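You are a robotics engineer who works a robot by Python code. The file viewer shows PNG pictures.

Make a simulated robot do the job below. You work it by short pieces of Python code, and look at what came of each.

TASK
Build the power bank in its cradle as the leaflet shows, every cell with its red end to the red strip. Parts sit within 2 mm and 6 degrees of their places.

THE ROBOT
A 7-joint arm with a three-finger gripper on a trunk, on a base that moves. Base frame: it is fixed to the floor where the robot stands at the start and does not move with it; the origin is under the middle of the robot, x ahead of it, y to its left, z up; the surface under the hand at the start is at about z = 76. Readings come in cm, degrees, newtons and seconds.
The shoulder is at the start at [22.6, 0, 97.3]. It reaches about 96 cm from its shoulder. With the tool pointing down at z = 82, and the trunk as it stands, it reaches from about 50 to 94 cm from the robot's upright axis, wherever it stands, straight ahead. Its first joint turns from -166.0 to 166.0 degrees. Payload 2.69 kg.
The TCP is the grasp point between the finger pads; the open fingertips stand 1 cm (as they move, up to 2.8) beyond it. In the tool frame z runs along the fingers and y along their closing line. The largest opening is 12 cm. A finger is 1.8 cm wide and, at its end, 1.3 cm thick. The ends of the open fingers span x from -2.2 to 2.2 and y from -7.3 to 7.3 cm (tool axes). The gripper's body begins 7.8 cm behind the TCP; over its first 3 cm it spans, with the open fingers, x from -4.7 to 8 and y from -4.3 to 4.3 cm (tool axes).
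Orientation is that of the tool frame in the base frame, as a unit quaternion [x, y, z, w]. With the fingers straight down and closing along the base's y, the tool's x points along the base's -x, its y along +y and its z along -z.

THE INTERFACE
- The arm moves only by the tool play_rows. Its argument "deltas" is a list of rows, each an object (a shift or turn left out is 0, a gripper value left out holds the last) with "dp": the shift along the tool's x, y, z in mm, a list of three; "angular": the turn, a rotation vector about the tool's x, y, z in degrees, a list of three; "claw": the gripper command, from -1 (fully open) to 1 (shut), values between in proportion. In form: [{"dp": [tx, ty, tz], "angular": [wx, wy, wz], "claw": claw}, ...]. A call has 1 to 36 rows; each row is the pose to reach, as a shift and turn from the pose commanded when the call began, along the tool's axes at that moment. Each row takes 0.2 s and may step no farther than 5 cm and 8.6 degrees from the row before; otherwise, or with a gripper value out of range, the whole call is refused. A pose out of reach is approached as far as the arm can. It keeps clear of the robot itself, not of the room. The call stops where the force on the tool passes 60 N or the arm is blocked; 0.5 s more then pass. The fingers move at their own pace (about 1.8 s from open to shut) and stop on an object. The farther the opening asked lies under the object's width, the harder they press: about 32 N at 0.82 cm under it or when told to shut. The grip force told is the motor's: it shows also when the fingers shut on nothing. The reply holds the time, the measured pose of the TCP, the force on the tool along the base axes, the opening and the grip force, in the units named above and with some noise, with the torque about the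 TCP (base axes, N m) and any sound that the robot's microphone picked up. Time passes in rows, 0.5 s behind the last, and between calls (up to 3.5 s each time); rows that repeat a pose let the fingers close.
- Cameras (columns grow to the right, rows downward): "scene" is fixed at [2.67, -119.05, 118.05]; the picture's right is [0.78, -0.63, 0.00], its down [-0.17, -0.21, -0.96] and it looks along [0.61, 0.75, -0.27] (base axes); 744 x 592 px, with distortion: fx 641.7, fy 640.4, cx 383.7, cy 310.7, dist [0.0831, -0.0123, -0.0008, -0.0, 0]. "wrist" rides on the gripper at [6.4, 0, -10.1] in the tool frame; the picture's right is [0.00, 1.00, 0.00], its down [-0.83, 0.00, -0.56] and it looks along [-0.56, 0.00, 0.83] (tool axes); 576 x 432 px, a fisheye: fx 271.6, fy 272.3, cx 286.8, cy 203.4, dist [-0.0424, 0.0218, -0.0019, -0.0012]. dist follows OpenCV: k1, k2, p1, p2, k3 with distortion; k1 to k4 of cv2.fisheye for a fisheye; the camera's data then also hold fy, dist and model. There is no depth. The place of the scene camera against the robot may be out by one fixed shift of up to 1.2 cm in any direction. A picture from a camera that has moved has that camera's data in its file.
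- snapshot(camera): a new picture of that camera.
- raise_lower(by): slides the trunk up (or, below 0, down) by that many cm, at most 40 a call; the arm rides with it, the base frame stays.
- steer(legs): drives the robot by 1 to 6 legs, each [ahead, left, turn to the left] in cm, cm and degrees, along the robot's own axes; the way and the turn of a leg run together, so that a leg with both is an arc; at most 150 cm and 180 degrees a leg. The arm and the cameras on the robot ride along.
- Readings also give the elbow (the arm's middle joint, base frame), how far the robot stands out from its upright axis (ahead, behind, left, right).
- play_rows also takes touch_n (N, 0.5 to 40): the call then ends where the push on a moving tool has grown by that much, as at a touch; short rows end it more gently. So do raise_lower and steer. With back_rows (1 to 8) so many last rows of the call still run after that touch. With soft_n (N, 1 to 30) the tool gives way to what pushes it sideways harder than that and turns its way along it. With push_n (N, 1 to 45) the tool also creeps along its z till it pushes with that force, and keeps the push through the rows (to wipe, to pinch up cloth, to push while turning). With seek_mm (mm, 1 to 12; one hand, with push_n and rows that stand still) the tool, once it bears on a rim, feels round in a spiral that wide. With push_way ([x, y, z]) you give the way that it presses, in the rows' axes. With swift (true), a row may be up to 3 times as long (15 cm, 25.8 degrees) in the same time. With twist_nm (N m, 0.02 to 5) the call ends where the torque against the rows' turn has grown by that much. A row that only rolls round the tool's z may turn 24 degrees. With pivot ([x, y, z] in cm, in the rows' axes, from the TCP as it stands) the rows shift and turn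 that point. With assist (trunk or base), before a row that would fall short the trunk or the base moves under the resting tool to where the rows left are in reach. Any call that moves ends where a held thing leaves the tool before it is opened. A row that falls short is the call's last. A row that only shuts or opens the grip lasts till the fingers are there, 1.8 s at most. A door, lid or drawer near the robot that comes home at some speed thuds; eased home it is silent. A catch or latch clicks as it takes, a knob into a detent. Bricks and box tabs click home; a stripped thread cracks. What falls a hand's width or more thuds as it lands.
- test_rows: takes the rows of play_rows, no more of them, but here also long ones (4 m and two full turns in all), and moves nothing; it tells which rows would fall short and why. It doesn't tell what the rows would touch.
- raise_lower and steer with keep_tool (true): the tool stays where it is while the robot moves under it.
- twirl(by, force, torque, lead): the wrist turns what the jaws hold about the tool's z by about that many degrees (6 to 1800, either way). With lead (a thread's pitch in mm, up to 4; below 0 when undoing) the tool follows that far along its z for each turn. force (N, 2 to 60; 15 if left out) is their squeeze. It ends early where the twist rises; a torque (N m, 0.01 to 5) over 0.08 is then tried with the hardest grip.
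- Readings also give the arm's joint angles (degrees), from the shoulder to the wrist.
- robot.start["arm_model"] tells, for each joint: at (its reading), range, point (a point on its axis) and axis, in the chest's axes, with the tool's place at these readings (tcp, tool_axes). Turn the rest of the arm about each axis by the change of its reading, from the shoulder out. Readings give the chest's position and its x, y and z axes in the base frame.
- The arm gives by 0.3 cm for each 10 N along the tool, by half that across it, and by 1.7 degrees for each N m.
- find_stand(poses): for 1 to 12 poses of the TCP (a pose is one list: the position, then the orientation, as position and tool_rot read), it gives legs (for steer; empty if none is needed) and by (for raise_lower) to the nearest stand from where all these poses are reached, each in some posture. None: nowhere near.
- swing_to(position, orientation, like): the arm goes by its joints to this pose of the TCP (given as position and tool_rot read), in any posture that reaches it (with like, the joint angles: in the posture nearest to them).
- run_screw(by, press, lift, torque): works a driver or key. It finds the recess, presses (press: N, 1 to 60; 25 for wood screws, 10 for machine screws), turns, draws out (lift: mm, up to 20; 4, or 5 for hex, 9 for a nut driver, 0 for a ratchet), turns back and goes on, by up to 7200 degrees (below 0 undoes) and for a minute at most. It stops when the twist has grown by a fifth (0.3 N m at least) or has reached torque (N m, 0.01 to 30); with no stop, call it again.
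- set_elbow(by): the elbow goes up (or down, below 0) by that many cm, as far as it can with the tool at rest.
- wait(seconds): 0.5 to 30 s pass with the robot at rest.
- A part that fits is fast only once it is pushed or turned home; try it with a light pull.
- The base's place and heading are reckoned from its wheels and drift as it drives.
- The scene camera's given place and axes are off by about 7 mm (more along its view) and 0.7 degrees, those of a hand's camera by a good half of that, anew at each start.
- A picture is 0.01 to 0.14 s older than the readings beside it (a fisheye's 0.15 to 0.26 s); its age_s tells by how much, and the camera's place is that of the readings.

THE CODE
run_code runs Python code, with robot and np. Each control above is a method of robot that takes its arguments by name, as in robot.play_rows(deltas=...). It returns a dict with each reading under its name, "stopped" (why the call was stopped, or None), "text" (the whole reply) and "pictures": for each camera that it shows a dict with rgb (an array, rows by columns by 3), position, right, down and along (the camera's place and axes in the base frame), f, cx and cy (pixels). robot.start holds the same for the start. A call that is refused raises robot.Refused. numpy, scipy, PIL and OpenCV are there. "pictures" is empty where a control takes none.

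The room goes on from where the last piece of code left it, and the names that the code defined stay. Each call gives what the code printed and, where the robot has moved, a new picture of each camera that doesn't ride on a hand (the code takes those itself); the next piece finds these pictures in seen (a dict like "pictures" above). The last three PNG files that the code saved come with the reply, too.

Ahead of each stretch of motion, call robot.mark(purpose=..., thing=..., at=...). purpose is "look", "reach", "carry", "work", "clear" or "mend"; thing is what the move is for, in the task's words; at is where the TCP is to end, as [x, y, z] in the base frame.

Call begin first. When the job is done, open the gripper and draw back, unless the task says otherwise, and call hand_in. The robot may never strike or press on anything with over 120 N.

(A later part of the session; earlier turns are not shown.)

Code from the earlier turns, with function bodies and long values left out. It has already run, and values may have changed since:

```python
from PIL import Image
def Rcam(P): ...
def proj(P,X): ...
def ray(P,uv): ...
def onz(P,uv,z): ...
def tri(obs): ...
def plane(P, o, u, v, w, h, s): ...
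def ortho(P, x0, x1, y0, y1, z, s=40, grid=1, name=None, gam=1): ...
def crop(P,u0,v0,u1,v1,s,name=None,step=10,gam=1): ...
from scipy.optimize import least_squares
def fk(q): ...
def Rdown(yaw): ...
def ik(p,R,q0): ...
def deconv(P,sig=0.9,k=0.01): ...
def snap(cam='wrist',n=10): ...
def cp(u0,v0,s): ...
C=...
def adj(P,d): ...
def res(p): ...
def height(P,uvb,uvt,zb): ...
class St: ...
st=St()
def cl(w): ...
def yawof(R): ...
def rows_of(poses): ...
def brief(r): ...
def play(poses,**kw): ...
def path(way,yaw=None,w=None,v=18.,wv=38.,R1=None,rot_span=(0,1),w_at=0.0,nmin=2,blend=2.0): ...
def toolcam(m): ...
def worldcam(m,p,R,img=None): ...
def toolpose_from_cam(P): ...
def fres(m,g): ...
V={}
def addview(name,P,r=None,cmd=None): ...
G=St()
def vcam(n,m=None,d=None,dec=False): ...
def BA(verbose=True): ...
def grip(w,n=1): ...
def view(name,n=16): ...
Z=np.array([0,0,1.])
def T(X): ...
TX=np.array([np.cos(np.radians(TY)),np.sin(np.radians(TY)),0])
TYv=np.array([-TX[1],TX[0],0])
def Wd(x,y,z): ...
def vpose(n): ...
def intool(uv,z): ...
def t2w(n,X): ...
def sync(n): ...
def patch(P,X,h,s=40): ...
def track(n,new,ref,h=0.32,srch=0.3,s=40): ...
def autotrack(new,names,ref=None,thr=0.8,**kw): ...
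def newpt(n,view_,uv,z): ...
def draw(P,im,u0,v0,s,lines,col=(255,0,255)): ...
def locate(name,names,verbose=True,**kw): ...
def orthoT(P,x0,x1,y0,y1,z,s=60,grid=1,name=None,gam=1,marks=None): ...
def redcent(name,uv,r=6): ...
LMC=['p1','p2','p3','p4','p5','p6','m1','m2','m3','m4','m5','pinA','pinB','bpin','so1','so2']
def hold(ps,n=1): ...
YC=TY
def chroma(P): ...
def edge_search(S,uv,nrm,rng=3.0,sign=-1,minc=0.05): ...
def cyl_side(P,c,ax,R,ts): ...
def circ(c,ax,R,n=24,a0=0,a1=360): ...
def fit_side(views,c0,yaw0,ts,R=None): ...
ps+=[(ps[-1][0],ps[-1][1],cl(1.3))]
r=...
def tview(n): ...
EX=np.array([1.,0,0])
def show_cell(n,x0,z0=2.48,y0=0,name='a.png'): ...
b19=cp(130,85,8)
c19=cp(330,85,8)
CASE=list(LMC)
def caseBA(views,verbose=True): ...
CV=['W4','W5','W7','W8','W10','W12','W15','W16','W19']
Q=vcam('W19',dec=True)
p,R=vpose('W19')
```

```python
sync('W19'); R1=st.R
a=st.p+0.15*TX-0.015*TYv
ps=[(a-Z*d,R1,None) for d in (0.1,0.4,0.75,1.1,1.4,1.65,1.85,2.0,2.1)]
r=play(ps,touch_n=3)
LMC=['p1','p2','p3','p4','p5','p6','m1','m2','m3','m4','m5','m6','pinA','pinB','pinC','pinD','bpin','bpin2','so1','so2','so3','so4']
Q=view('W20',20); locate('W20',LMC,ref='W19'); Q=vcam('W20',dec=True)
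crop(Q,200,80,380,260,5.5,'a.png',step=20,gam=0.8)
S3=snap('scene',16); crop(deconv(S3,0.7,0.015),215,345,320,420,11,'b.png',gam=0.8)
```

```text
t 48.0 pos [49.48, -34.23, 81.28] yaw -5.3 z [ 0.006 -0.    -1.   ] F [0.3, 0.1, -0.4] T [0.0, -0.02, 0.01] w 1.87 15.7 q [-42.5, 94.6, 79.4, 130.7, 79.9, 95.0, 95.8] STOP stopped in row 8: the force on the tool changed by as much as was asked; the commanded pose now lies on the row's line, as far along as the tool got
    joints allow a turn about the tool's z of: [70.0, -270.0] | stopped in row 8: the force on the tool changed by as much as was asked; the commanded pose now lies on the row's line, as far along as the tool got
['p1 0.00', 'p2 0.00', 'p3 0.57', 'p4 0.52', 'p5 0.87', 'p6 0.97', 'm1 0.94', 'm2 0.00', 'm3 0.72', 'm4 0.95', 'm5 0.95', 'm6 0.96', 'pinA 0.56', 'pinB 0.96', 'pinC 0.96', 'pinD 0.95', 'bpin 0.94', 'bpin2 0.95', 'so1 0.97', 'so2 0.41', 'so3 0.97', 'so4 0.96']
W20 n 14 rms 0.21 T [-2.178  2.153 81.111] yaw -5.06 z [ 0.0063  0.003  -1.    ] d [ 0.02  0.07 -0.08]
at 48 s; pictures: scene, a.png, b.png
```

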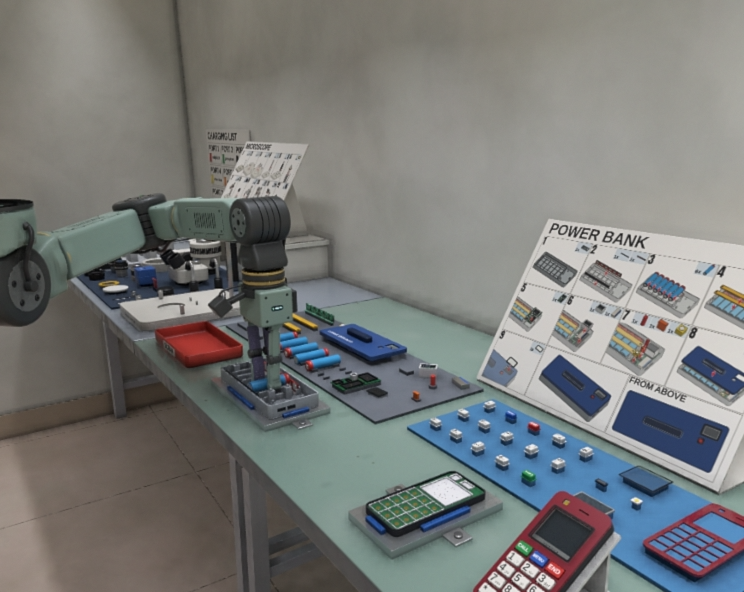

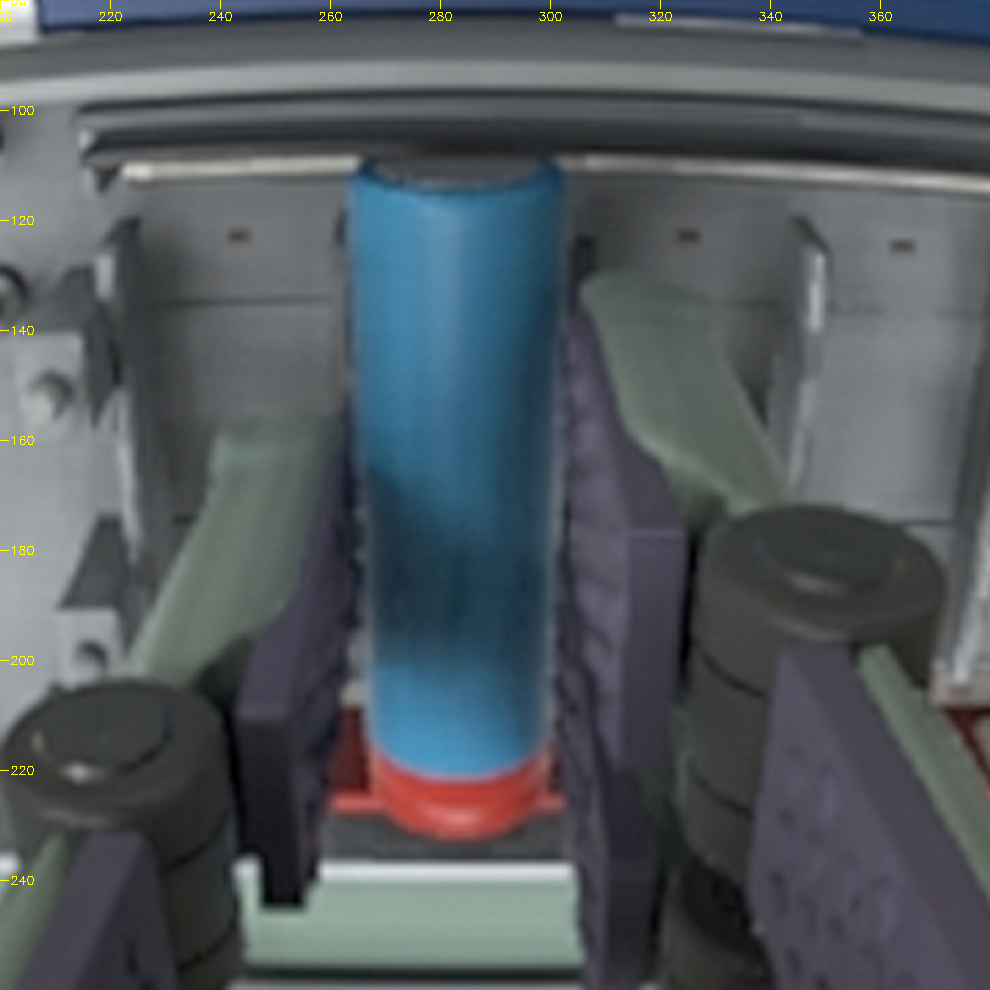

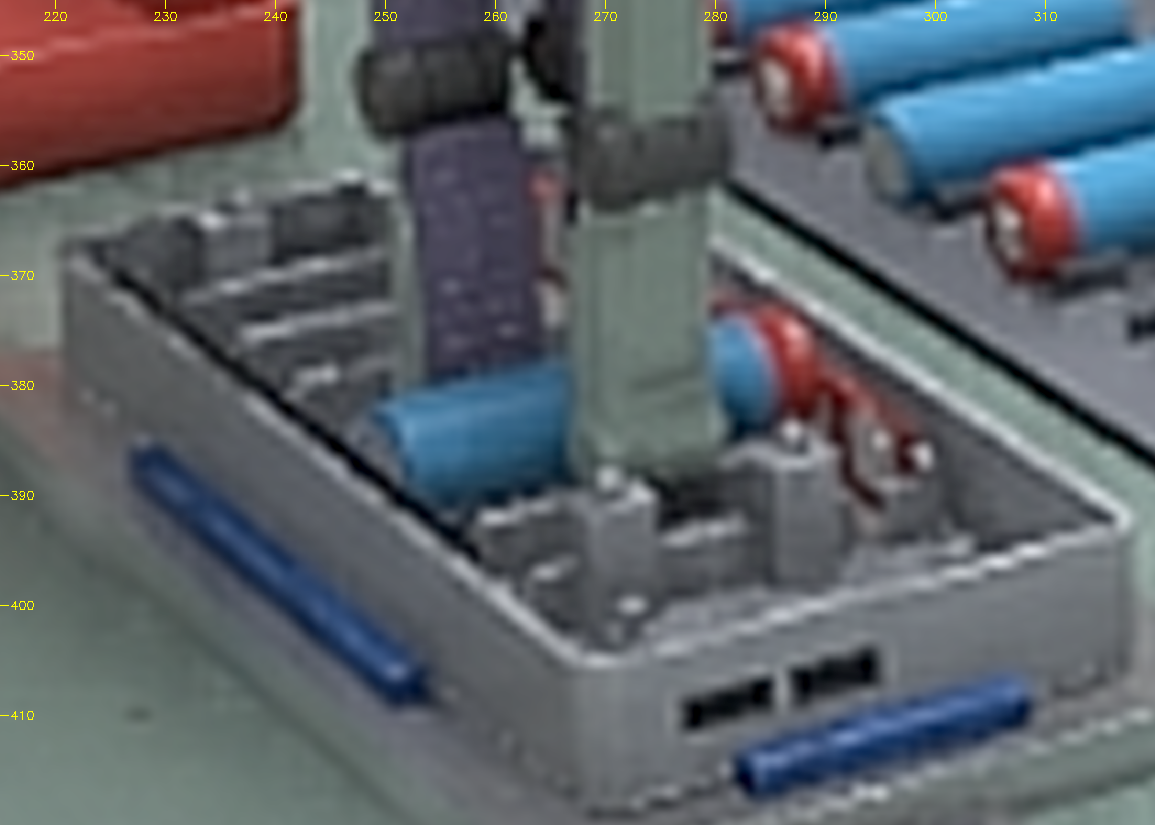

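```python
sync('W20'); R1=st.R; a=st.p.copy()
r=play(hold([(a-Z*d,R1,None) for d in (0.1,0.2,0.3)],2),touch_n=8)
Q=view('W21',20); locate('W21',LMC,ref='W19'); Q=vcam('W21',dec=True)
crop(Q,200,80,380,260,5.5,'a.png',step=20,gam=0.8)
S3=snap('scene',16); crop(deconv(S3,0.7,0.015),215,345,320,420,11,'b.png',gam=0.8)
```

```text
t 49.2 pos [49.48, -34.23, 81.23] yaw -5.3 z [ 0.006 -0.    -1.   ] F [-1.4, -0.3, 3.7] T [0.01, 0.03, 0.01] w 1.87 15.6 q [-42.5, 94.5, 79.5, 130.7, 79.9, 95.0, 95.8] STOP None
    mean force: [-0.59, 0.56, 4.23] | joints allow a turn about the tool's z of: [70.0, -270.0]
['p1 0.00', 'p2 0.00', 'p3 0.57', 'p4 0.52', 'p5 0.89', 'p6 0.97', 'm1 0.94', 'm2 0.00', 'm3 0.65', 'm4 0.95', 'm5 0.95', 'm6 0.95', 'pinA 0.50', 'pinB 0.95', 'pinC 0.93', 'pinD 0.91', 'bpin 0.94', 'bpin2 0.98', 'so1 0.97', 'so2 0.44', 'so3 0.97', 'so4 0.96']
W21 n 14 rms 0.20 T [-2.177  2.162 81.075] yaw -5.07 z [ 0.0059  0.0026 -1.    ] d [ 0.02  0.08 -0.07]
at 49 s; pictures: scene, a.png, b.png
```

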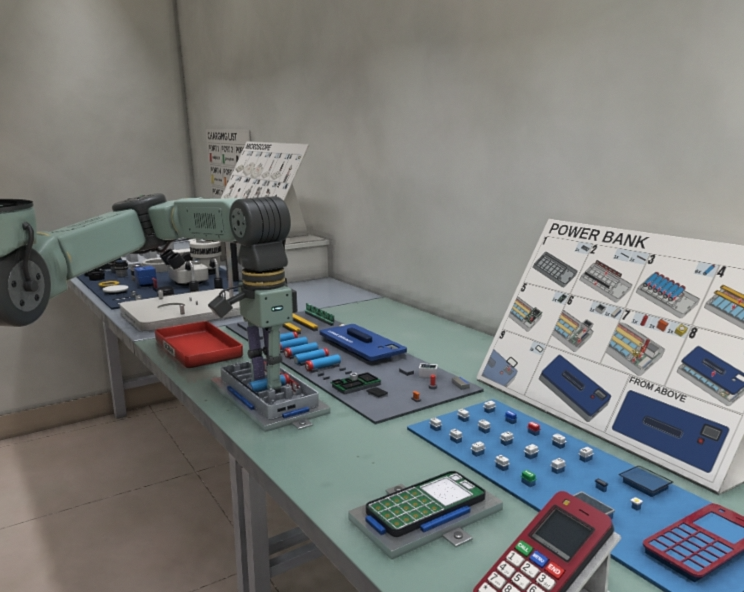

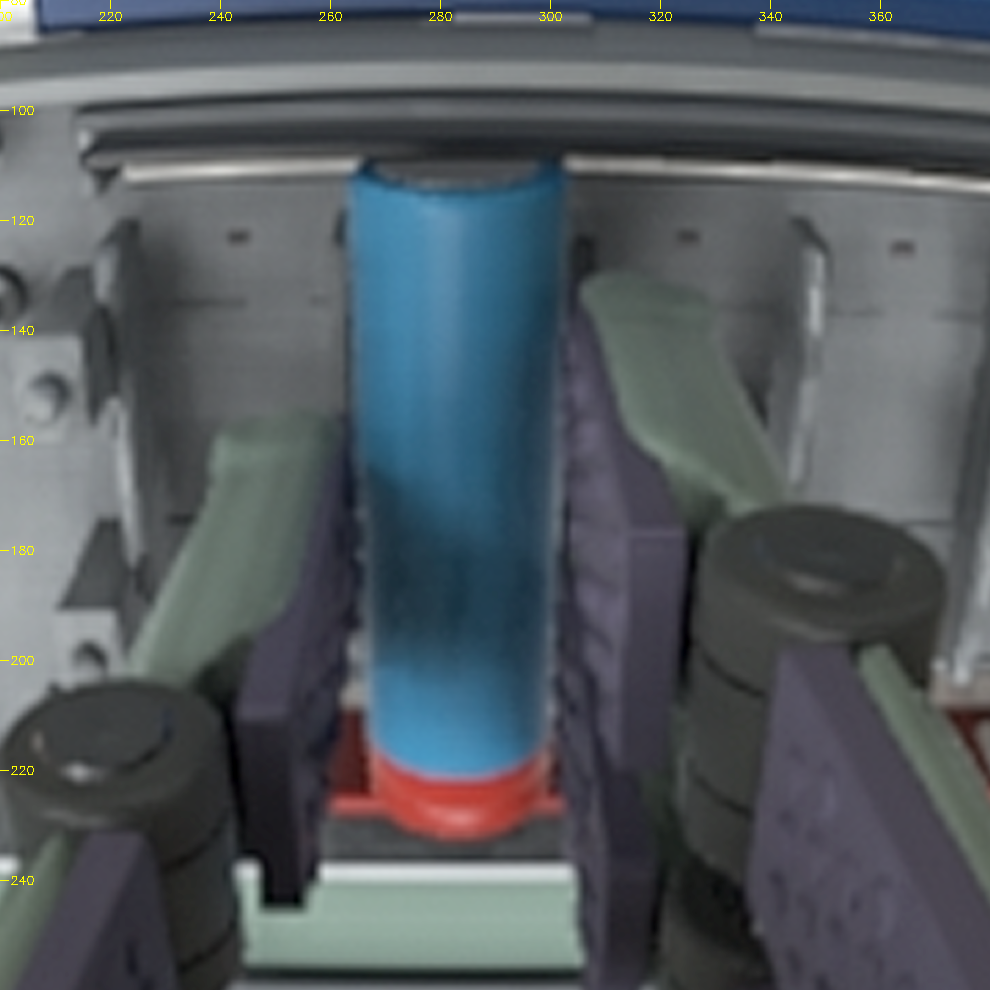

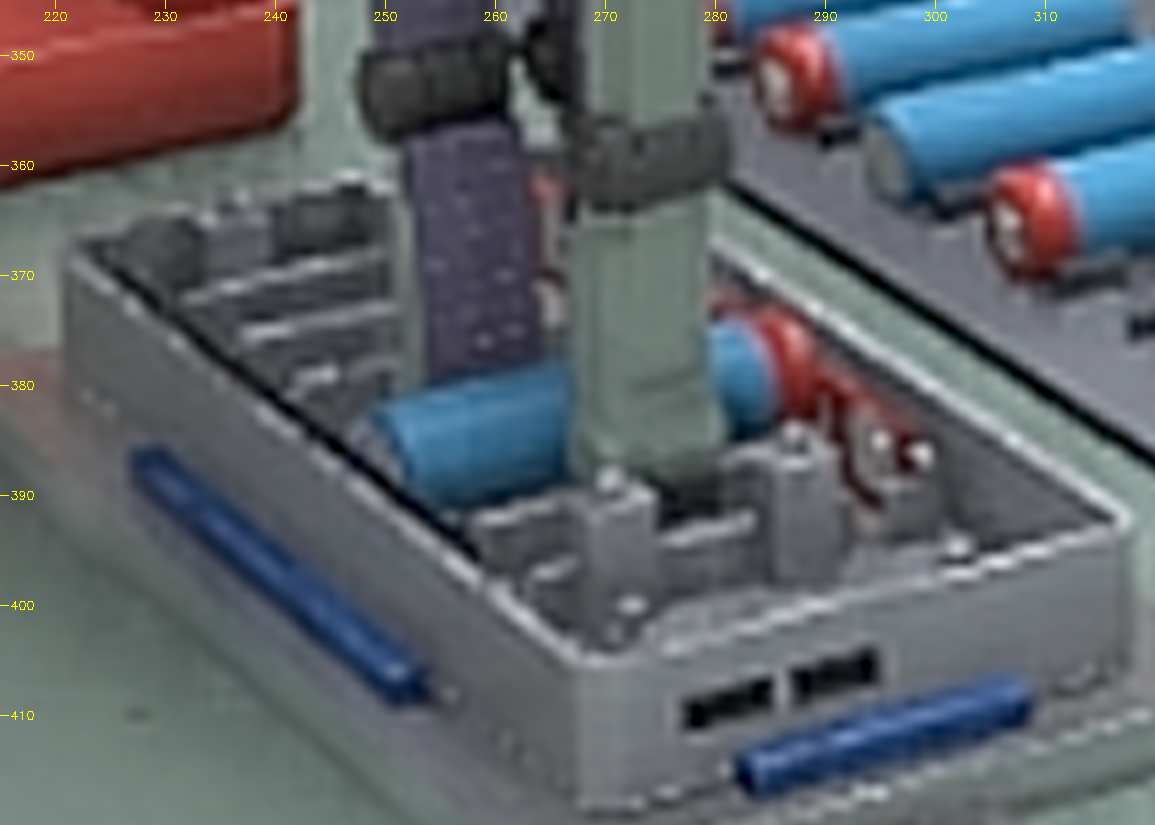

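```python
Qa=vcam('W19',dec=True)
for z in (77.9,78.0,78.1,78.2,78.3): print(z,T(onz(Qa,[c19(645,320),c19(540,845),c19(878,345),c19(758,845),c19(380,300)],z))[:,:2].tolist())
robot.mark(purpose='clear',thing='cell',at=[float(v) for v in st.p+0.4*Z])
a=st.p+0.38*Z
r=play([(a,st.R,None),(a,st.R,cl(2.4)),(a+0.1*Z,st.R,None),(a+0.3*Z,st.R,None)])
Q=view('W22',20); locate('W22',LMC,ref='W19'); Q=vcam('W22',dec=True)
crop(Q,200,80,380,260,5.5,'a.png',step=20,gam=0.8)
S3=snap('scene',16); crop(deconv(S3,0.7,0.015),215,345,320,420,11,'b.png',gam=0.8)
```

```text
77.9 [[-4.487, 9.661], [0.109, 9.686], [-4.511, 11.81], [0.072, 11.851], [-4.454, 7.496]]
78.0 [[-4.516, 9.61], [0.048, 9.635], [-4.54, 11.744], [0.011, 11.784], [-4.484, 7.46]]
78.1 [[-4.546, 9.559], [-0.014, 9.583], [-4.569, 11.678], [-0.05, 11.718], [-4.513, 7.424]]
78.2 [[-4.575, 9.508], [-0.075, 9.532], [-4.599, 11.612], [-0.111, 11.651], [-4.543, 7.387]]
78.3 [[-4.605, 9.456], [-0.136, 9.48], [-4.628, 11.546], [-0.172, 11.585], [-4.573, 7.351]]
t 50.5 pos [49.47, -34.2, 81.56] yaw -5.3 z [ 0.004 -0.    -1.   ] F [0.0, -0.3, 0.1] T [-0.03, -0.06, 0.01] w 2.43 0.1 q [-42.4, 94.9, 78.9, 130.6, 79.3, 95.3, 95.8] STOP None
    joints allow a turn about the tool's z of: [70.0, -270.0]
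['p1 0.00', 'p2 0.00', 'p3 0.00', 'p4 0.43', 'p5 0.70', 'p6 0.97', 'm1 0.95', 'm2 0.00', 'm3 0.44', 'm4 0.95', 'm5 0.95', 'm6 0.95', 'pinA 0.00', 'pinB 0.94', 'pinC 0.92', 'pinD 0.93', 'bpin 0.89', 'bpin2 0.98', 'so1 0.97', 'so2 0.55', 'so3 0.97', 'so4 0.97']
W22 n 13 rms 0.24 T [-2.183  2.17  81.295] yaw -5.05 z [ 0.0036  0.0026 -1.    ] d [-0.02  0.05 -0.26]
at 50 s; pictures: scene, a.png, b.png
```

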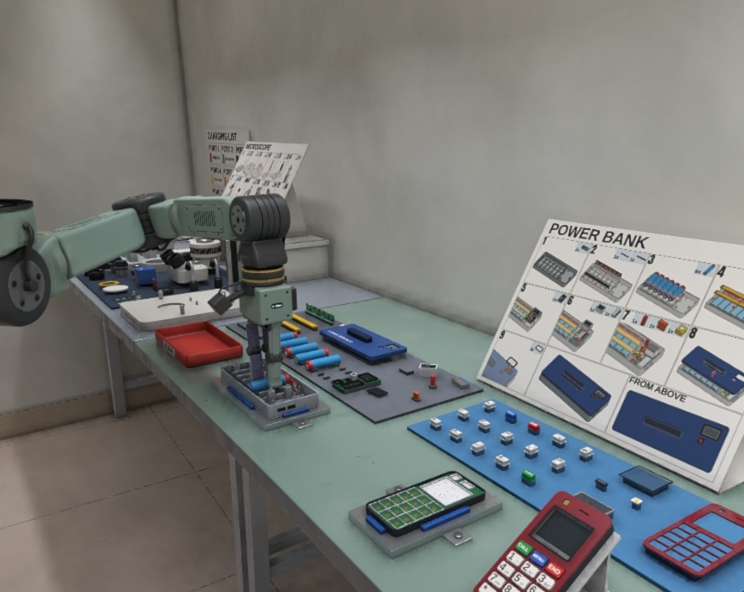

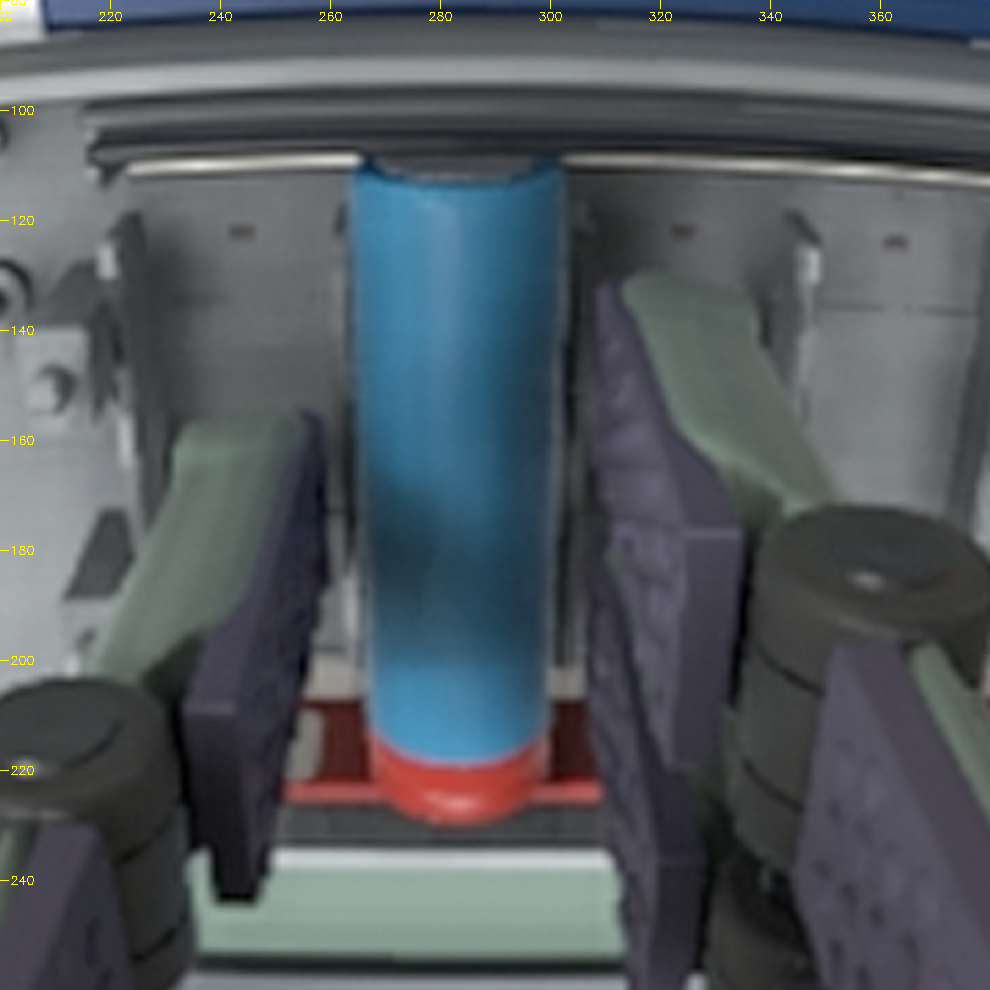

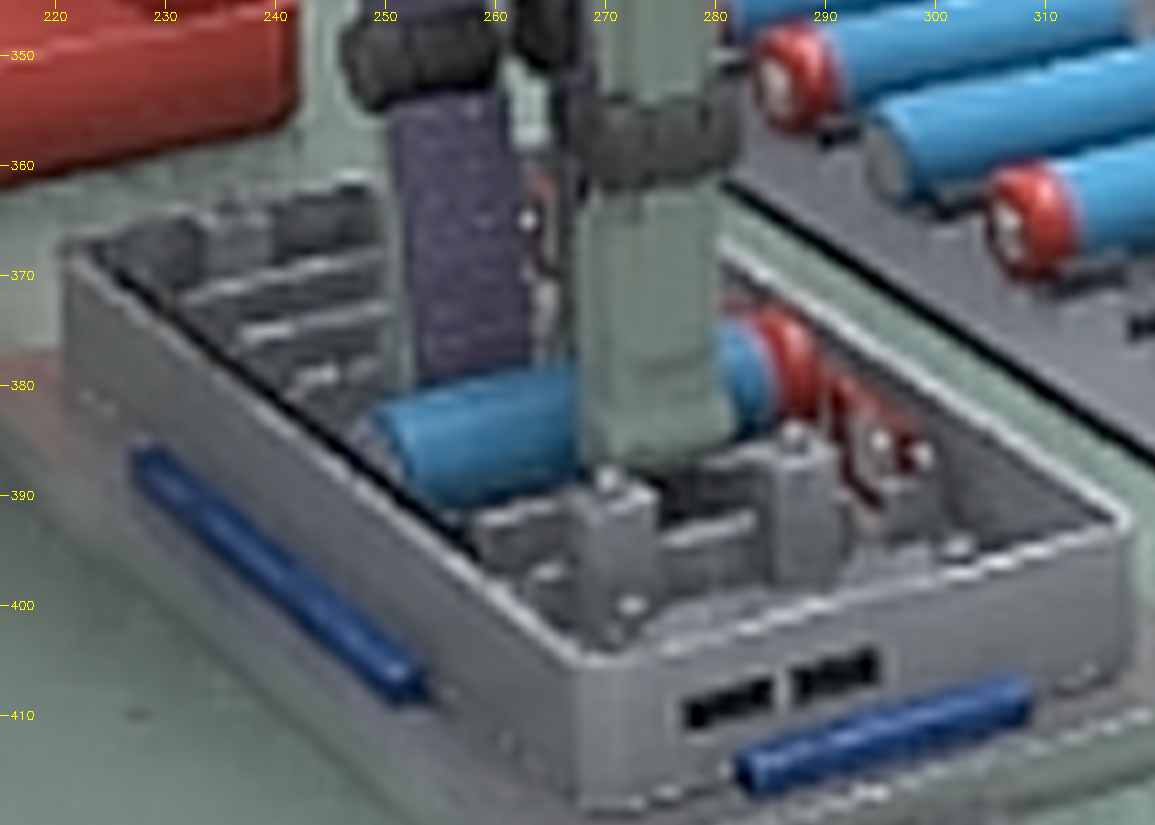

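```python
p,R=vpose('W22'); st.p=p.copy(); st.p[2]=81.5; R1=st.R
robot.mark(purpose='work',thing='cell',at=[float(v) for v in Wd(-2.27,2.15,81.7)])
a=Wd(-2.27,2.15,82.65)
r=play([(a-0.4*Z,R1,None),(a,R1,cl(0.3)),(a,R1,cl(0.3))])
r=play([(a-Z*d,R1,None) for d in np.arange(0.2,1.75,0.15)],touch_n=28)
Q=view('W23',20); locate('W23',LMC,ref='W19'); Q=vcam('W23',dec=True)
crop(Q,200,80,380,260,5.5,'a.png',step=20,gam=0.8)
S3=snap('scene',16); crop(deconv(S3,0.7,0.015),215,345,320,420,11,'b.png',gam=0.8)
```

```text
t 51.2 pos [49.33, -34.12, 82.78] yaw -5.3 z [ 0.004 -0.    -1.   ] F [0.9, -0.5, 0.1] T [-0.01, 0.01, 0.01] w 0.29 0.1 q [-42.4, 95.7, 77.3, 130.2, 77.7, 96.0, 95.9] STOP None
    joints allow a turn about the tool's z of: [70.0, -270.0]
t 53.6 pos [49.37, -34.29, 81.67] yaw -5.3 z [ 0.008 -0.    -1.   ] F [0.0, 1.6, 17.1] T [0.05, 0.05, 0.01] w 0.01 4.7 q [-42.4, 94.9, 78.9, 130.6, 79.3, 95.1, 95.7] STOP None
    joints allow a turn about the tool's z of: [70.0, -270.0] | heard: snap
['p1 0.63', 'p2 0.00', 'p3 0.00', 'p4 0.93', 'p5 0.89', 'p6 0.90', 'm1 0.93', 'm2 0.00', 'm3 0.87', 'm4 0.93', 'm5 0.95', 'm6 0.96', 'pinA 0.91', 'pinB 0.94', 'pinC 0.94', 'pinD 0.96', 'bpin 0.96', 'bpin2 0.97', 'so1 0.97', 'so2 0.93', 'so3 0.97', 'so4 0.96']
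W23 n 18 rms 0.23 T [-2.235  2.156 81.582] yaw -5.12 z [ 7.6e-03 -4.0e-04 -1.0e+00] d [-0.03  0.17 -0.06]
at 54 s; pictures: scene, a.png, b.png
```

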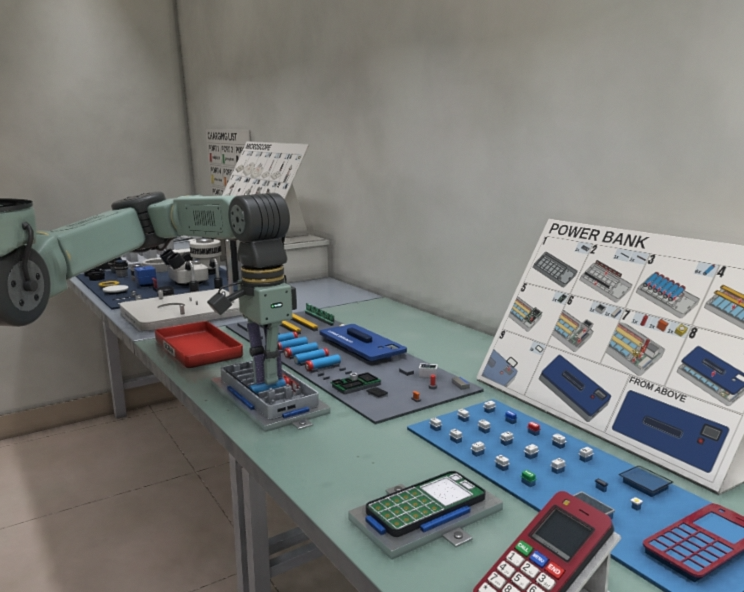

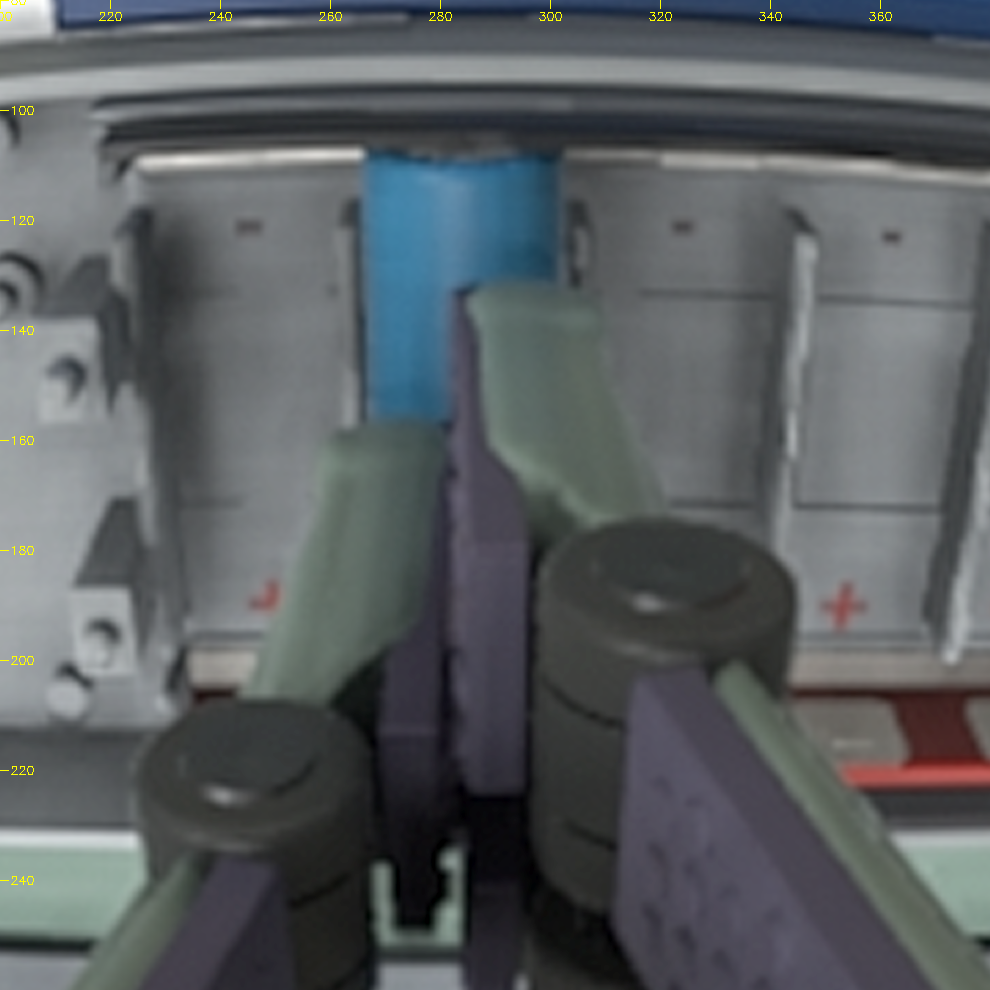

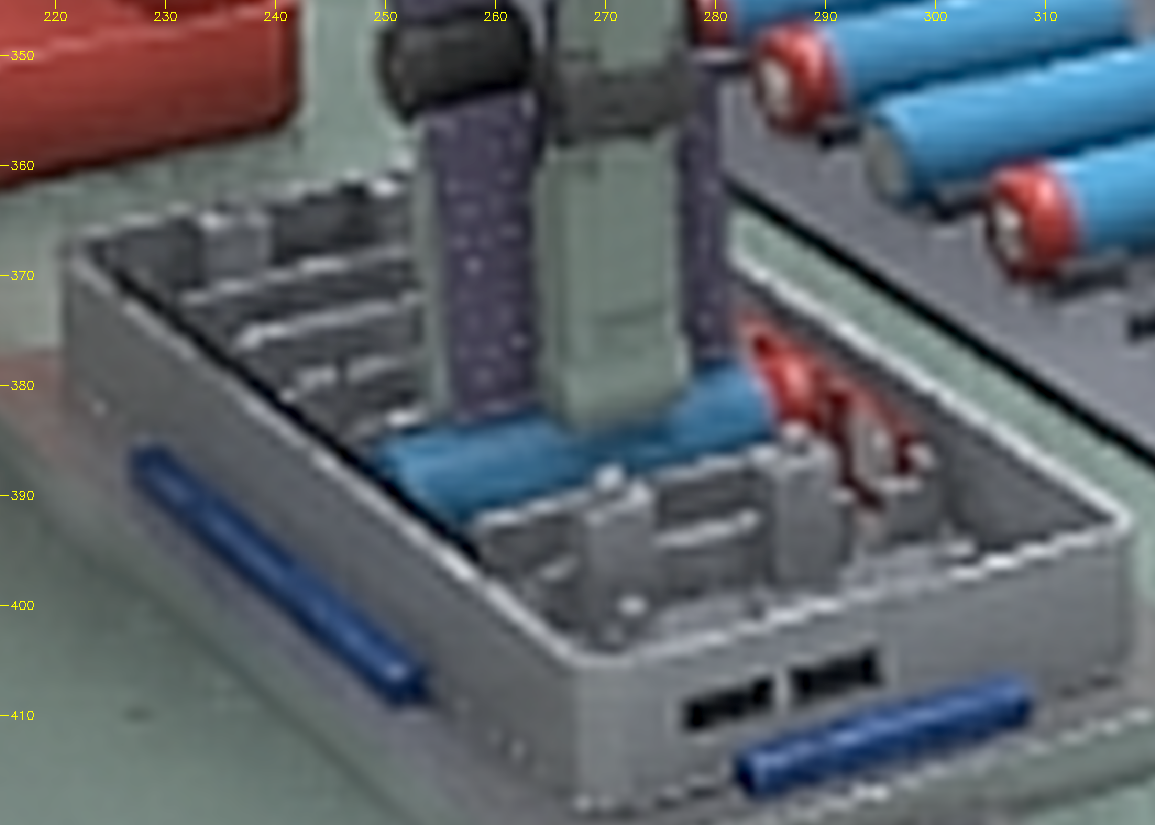

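```python
CY=dict(A=4.47,B=8.68,C=12.88,D=17.08,E=21.28,F=25.48); BAY=[None,0.02,2.16,4.30,6.44,8.57,10.71]
def pick_cell(k,yaw,up=85.0):
    g=Wd(11.06,CY[k],79.76)
    robot.mark(purpose='reach',thing='cell',at=[float(v) for v in g])
    s=st.p.copy(); s[2]=up; t=g.copy(); t[2]=up
    ps=path([s,t,g],yaw=yaw,R1=Rdown(yaw),w=3.0,w_at=0.15,rot_span=(0.15,0.8),blend=2.2,v=13)
    ps=hold(ps)+[(ps[-1][0],ps[-1][1],cl(1.3))]
    return play(ps)
def carry_cell(b,yaw,name,up=86.0,ref='W19'):
    g=Wd(-2.27,BAY[b],82.9)
    robot.mark(purpose='carry',thing='cell',at=[float(g[0]),float(g[1]),81.1])
    s=st.p.copy(); s[2]=up; t=g.copy(); t[2]=up
    y0=yawof(st.R); y0=y0+360 if y0<-120 else y0
    if abs(yaw-y0)>90:
        ps=path([s,t,g],yaw=yaw,rot_span=(0.08,0.97),blend=2.5,v=13,wv=40)
    else: ps=path([s-Z,t-Z,g],yaw=yaw,blend=2.5,v=13)
    if len(ps)<36: ps=hold(ps)
    r=play(ps)
    view(name,20); locate(name,LMC,ref=ref); return vcam(name,dec=True)
st.p=st.p+np.array([0,0,0.03])
r=pick_cell('B',YC)
if 1.6<r['gripper_width']<2.0:
    Q=carry_cell(4,YC+180,'W24')
    crop(Q,110,50,450,270,4.2,'b.png',step=20); show_cell('W24',0.0)
```

```text
t 57.1 pos [63.17, -28.82, 79.82] yaw -5.2 z [-0.002  0.002 -1.   ] F [0.5, 0.3, -0.1] T [-0.01, 0.01, -0.02] w 1.83 15.6 q [-43.9, 95.4, 84.9, 108.1, 83.1, 93.3, 120.2] STOP None
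    mean force: [-0.05, 0.09, -0.1] | joints allow a turn about the tool's z of: [50.0, -300.0]
t 63.9 pos [49.79, -29.86, 82.98] yaw 174.6 z [-0.004 -0.004 -1.   ] F [0.1, -0.1, 0.4] T [-0.02, -0.03, -0.02] w 1.83 15.3 q [-52.8, 108.7, 82.1, 131.9, 70.6, 83.1, -74.3] STOP None
    joints allow a turn about the tool's z of: [250.0, -100.0]
['p1 0.95', 'p2 0.21', 'p3 0.94', 'p4 0.24', 'p5 0.77', 'p6 0.83', 'm1 0.82', 'm2 0.00', 'm3 0.00', 'm4 -0.02', 'm5 0.22', 'm6 0.92', 'pinA 0.00', 'pinB 0.00', 'pinC 0.00', 'pinD 0.00', 'bpin 0.00', 'bpin2 0.73', 'so1 0.72', 'so2 0.00', 'so3 0.89', 'so4 0.72']
W24 n 6 rms 0.37 T [-2.217  6.386 82.87 ] yaw 174.93 z [-0.002  -0.0015 -1.    ] d [-0.07  0.03 -0.08]
at 64 s; pictures: scene, b.png, a.png
```

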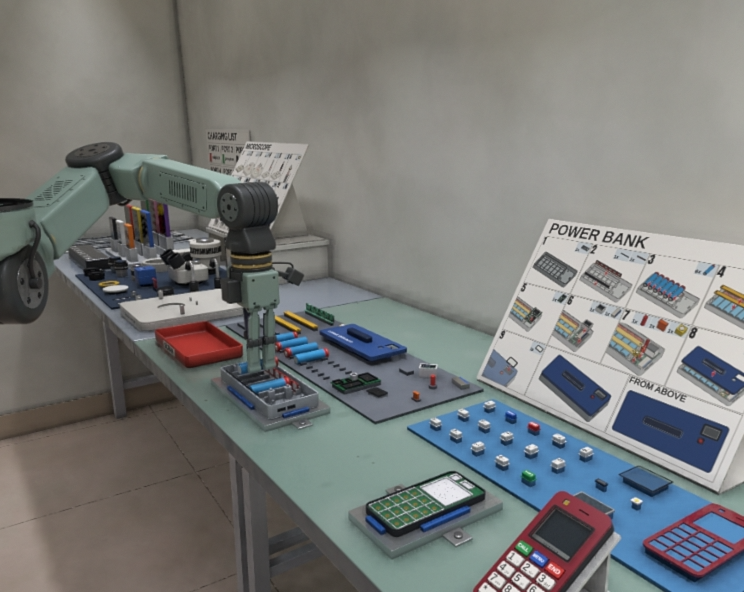

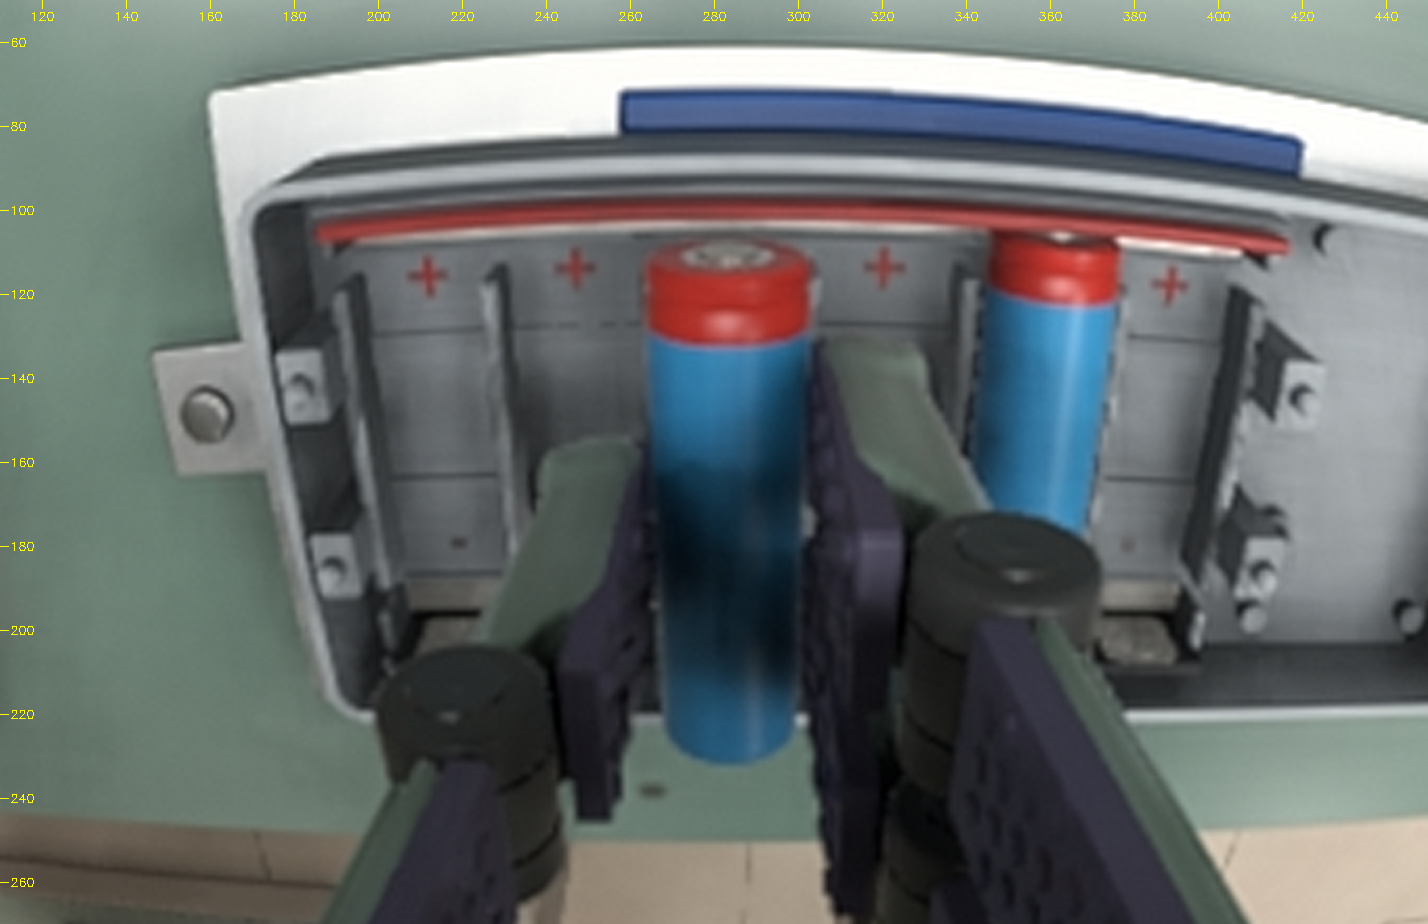

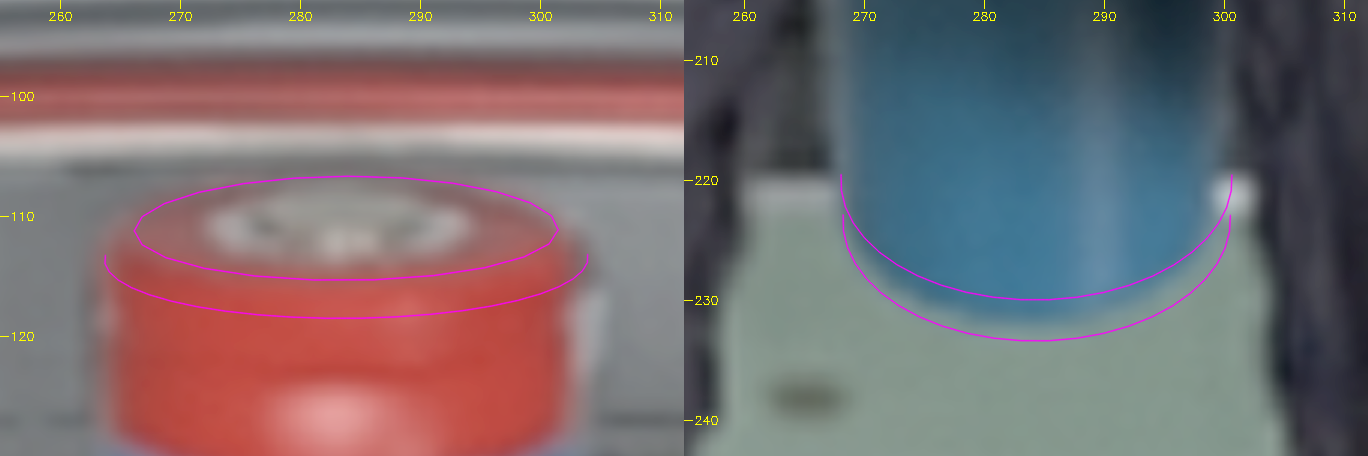

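```python
crop(Q,160,90,260,215,8,'a.png',gam=0.8); crop(Q,360,90,480,215,8,'b.png',gam=0.8)
```

```text
at 64 s; pictures: a.png, b.png
```

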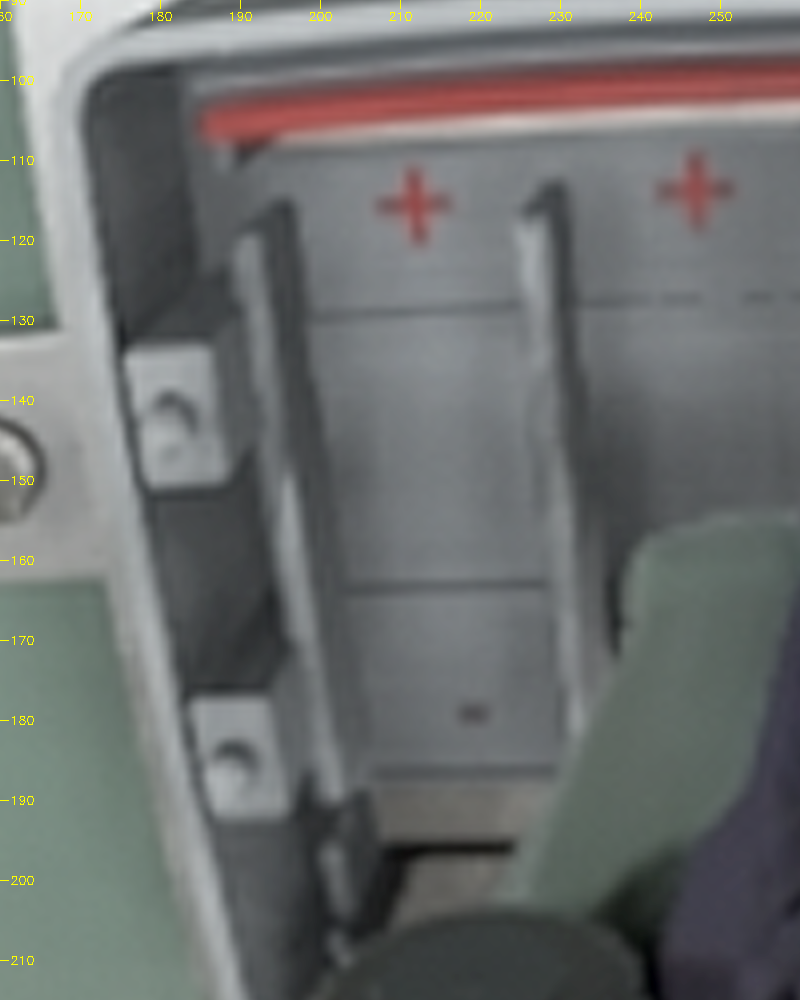

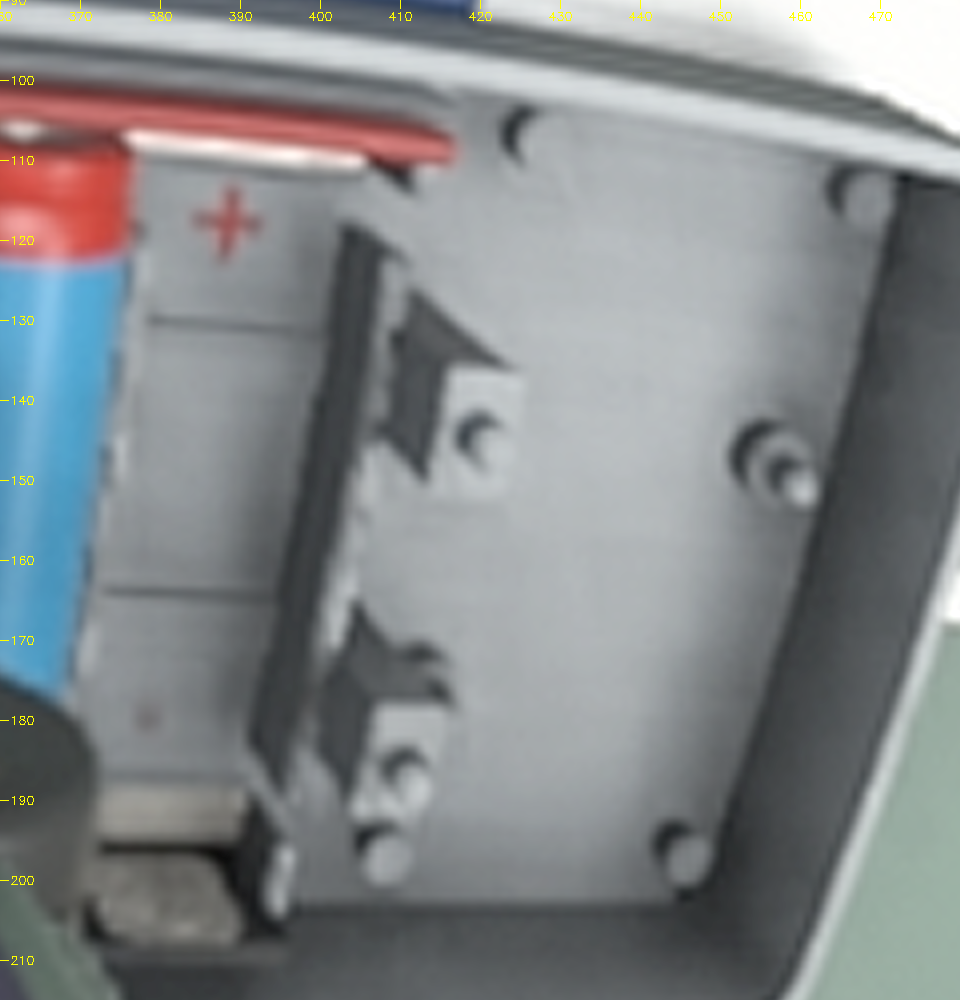

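```python
a24=cp(160,90,8); b24=cp(360,90,8)
for n,xy in dict(pinD=(166,432),pinC=(229,777),m6=(473,713)).items(): C[n]['W24']=a24(*xy)
for n,xy in dict(pinA=(493,448),pinB=(410,785),so1=(386,861),so3=(688,863),so2=(545,140),so4=(868,198),bpin2=(800,487),m1=(148,718)).items(): C[n]['W24']=b24(*xy)
for n,uv in dict(p6=a24(415,205),p5=a24(696,190),p1=b24(229,224),p3=(110+884/4.2,50+267/4.2)).items(): C[n]['W24']=redcent('W24',uv,7)
CV=['W4','W5','W7','W8','W10','W12','W15','W16','W19','W23','W24']
caseBA(CV)
p,R=vpose('W24'); print(T(p),yawof(R),R[:,2]); Q=vcam('W24',dec=True)
print('red top',T(onz(Q,[(284,97.6),(284,102.4)],78.72)),'black top',T(onz(Q,[b24(200,945),b24(200,962)],78.72)))
print('cell',T(t2w('W24',[[3.34,0,2.48],[-3.13,0,2.48]])))
```

```text
W4 rms 0.14 [ 0.014 -0.011  0.012  0.001 -0.     0.001] []
W5 rms 0.18 [ 0.078  0.046  0.002  0.001 -0.    -0.   ] []
W7 rms 0.15 [-0.008 -0.035 -0.044  0.001 -0.    -0.001] []
W8 rms 0.19 [-0.035  0.042 -0.014 -0.    -0.001 -0.001] []
W10 rms 0.11 [-0.02  -0.019  0.269 -0.001  0.     0.   ] []
W12 rms 0.08 [-0.003 -0.025  0.019 -0.     0.     0.001] []
W15 rms 0.12 [ 0.005 -0.08  -0.002 -0.001  0.001 -0.001] []
W16 rms 0.19 [ 0.134 -0.043  0.054 -0.001  0.001  0.001] []
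W19 rms 0.18 [ 0.049 -0.036  0.08   0.    -0.001 -0.002] []
W23 rms 0.16 [-0.034  0.169 -0.03  -0.    -0.    -0.   ] []
W24 rms 0.15 [-0.064  0.047 -0.076  0.002  0.     0.002] []
{'p1': (0.03, 0.02, 77.08), 'p2': (0.02, 2.16, 77.08), 'p3': (0.03, 4.3, 77.08), 'p4': (0.02, 6.44, 77.08), 'p5': (0.02, 8.58, 77.08), 'p6': (0.01, 10.71, 77.08), 'm1': (-4.37, 0.02, 77.08), 'm2': (-4.37, 2.16, 77.08), 'm3': (-4.37, 4.3, 77.08), 'm4': (-4.38, 6.45, 77.08), 'm5': (-4.37, 8.58, 77.08), 'pinA': (-0.86, -1.43, 79.23), 'pinB': (-3.65, -1.43, 79.27), 'bpin': (-3.9, -2.47, 77.76), 'so1': (-5.55, -2.46, 77.4), 'so2': (1.06, -2.48, 77.36), 'so3': (-5.52, -5.83, 77.46), 'so4': (1.06, -5.85, 77.39), 'bpin2': (-1.48, -5.55, 77.79), 'm6': (-4.36, 10.72, 77.08), 'pinC': (-3.67, 12.1, 79.2), 'pinD': (-0.9, 12.09, 79.23)}
[[-2.214  6.399 82.871]] 174.9373076700345 [-0.002889   -0.00234578 -0.99999308]
red top [[ 1.303  6.401 78.72 ]
 [ 1.045  6.401 78.72 ]] black top [[-5.543 -0.17  78.72 ]
 [-5.713 -0.208 78.72 ]]
cell [[ 1.119  6.398 80.382]
 [-5.35   6.388 80.399]]
at 64 s; pictures: none, as the robot has not moved
```

```python
def lower_cell(vn,xc,b,name,ref,zend=80.9):
    sync(vn); R1=st.R
    c=T(t2w(vn,[[xc,0,2.48]]))[0]; a=st.p+(-2.255-c[0])*TX+(BAY[b]-c[1])*TYv
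    print('shift',(-2.255-c[0]).round(3),(BAY[b]-c[1]).round(3))
    D=a[2]-zend
    r=play([(a-Z*D*d,R1,None) for d in (0.05,0.2,0.38,0.55,0.7,0.82,0.92,1.0)],touch_n=3)
    view(name,16); locate(name,LMC,ref=ref); Q=vcam(name,dec=True)
    S3=snap('scene',12); A=crop(Q,200,80,380,260,4,step=20,gam=0.8); B=crop(deconv(S3,0.7,0.015),215,338,305,428,8,gam=0.8)
    Image.fromarray(np.hstack([A,B])).save('a.png'); return r
def press_cell(vn,b,name,ref):
    sync(vn); R1=st.R; s=st.p.copy()
    robot.mark(purpose='work',thing='cell',at=[float(v) for v in Wd(-2.27,BAY[b],81.65)])
    a=Wd(-2.27,BAY[b],82.65)
    play([(s+0.06*Z,R1,None),(s+0.06*Z,R1,cl(2.35)),(s+0.06*Z+(a-s)*0.35,R1,None),(s+(a-s)*0.8,R1,None),(a,R1,None),(a,R1,cl(0.1))])
    r=play([(a-Z*d,R1,None) for d in (0.2,0.45,0.7,0.95,1.2,1.4,1.55,1.65)],touch_n=28)
    view(name,16); locate(name,LMC,ref=ref); Q=vcam(name,dec=True)
    S3=snap('scene',12); A=crop(Q,200,80,380,260,4,step=20,gam=0.8); B=crop(deconv(S3,0.7,0.015),215,338,305,428,8,gam=0.8)
    Image.fromarray(np.hstack([A,B])).save('b.png'); return r
r=lower_cell('W24',0.105,4,'W25','W24')
z=vpose('W25')[0][2]
if 80.9<z<81.3: r=press_cell('W25',4,'W26','W24')
```

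```text
shift -0.14 0.047
t 66.2 pos [49.61, -29.85, 81.16] yaw 174.6 z [-0.002 -0.004 -1.   ] F [0.4, 0.3, -0.4] T [0.0, -0.05, 0.05] w 1.83 15.6 q [-52.5, 107.9, 84.5, 132.9, 73.0, 81.6, -74.9] STOP stopped in row 8: the force on the tool changed by as much as was asked; the commanded pose now lies on the row's line, as far along as the tool got
    joints allow a turn about the tool's z of: [250.0, -100.0] | stopped in row 8: the force on the tool changed by as much as was asked; the commanded pose now lies on the row's line, as far along as the tool got
['p1 0.97', 'p2 0.00', 'p3 0.96', 'p4 0.38', 'p5 0.92', 'p6 0.97', 'm1 0.84', 'm2 0.00', 'm3 0.47', 'm4 0.42', 'm5 0.44', 'm6 0.92', 'pinA 0.98', 'pinB 0.95', 'pinC 0.90', 'pinD 0.91', 'bpin 0.00', 'bpin2 0.97', 'so1 0.94', 'so2 0.97', 'so3 0.98', 'so4 0.97']
W25 n 15 rms 0.21 T [-2.337  6.432 81.196] yaw 174.80 z [-9.0e-04 -1.9e-03 -1.0e+00] d [ 0.07 -0.1   0.04]
t 68.3 pos [49.65, -29.74, 82.67] yaw 174.6 z [-0.002 -0.004 -1.   ] F [0.0, 0.5, -0.7] T [0.01, -0.02, -0.01] w 0.0 18.5 q [-53.1, 108.7, 82.4, 132.2, 70.9, 82.8, -74.3] STOP None
    joints allow a turn about the tool's z of: [250.0, -100.0]
t 70.1 pos [49.73, -29.83, 81.73] yaw 174.7 z [ 0.002 -0.002 -1.   ] F [-0.2, 1.4, 15.5] T [0.03, 0.01, -0.02] w 0.0 26.2 q [-52.6, 108.2, 84.2, 132.7, 72.6, 81.7, -74.8] STOP None
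    joints allow a turn about the tool's z of: [250.0, -100.0] | heard: snap
['p1 0.98', 'p2 0.00', 'p3 0.97', 'p4 0.39', 'p5 0.89', 'p6 0.98', 'm1 0.75', 'm2 0.03', 'm3 0.00', 'm4 0.00', 'm5 0.77', 'm6 0.89', 'pinA 0.98', 'pinB 0.97', 'pinC 0.84', 'pinD 0.92', 'bpin 0.00', 'bpin2 0.97', 'so1 0.97', 'so2 0.97', 'so3 0.98', 'so4 0.97']
W26 n 14 rms 0.22 T [-2.307  6.418 81.593] yaw 174.82 z [ 0.0025 -0.0022 -1.    ] d [-0.02 -0.02 -0.11]
at 70 s; pictures: scene, a.png, b.png
```

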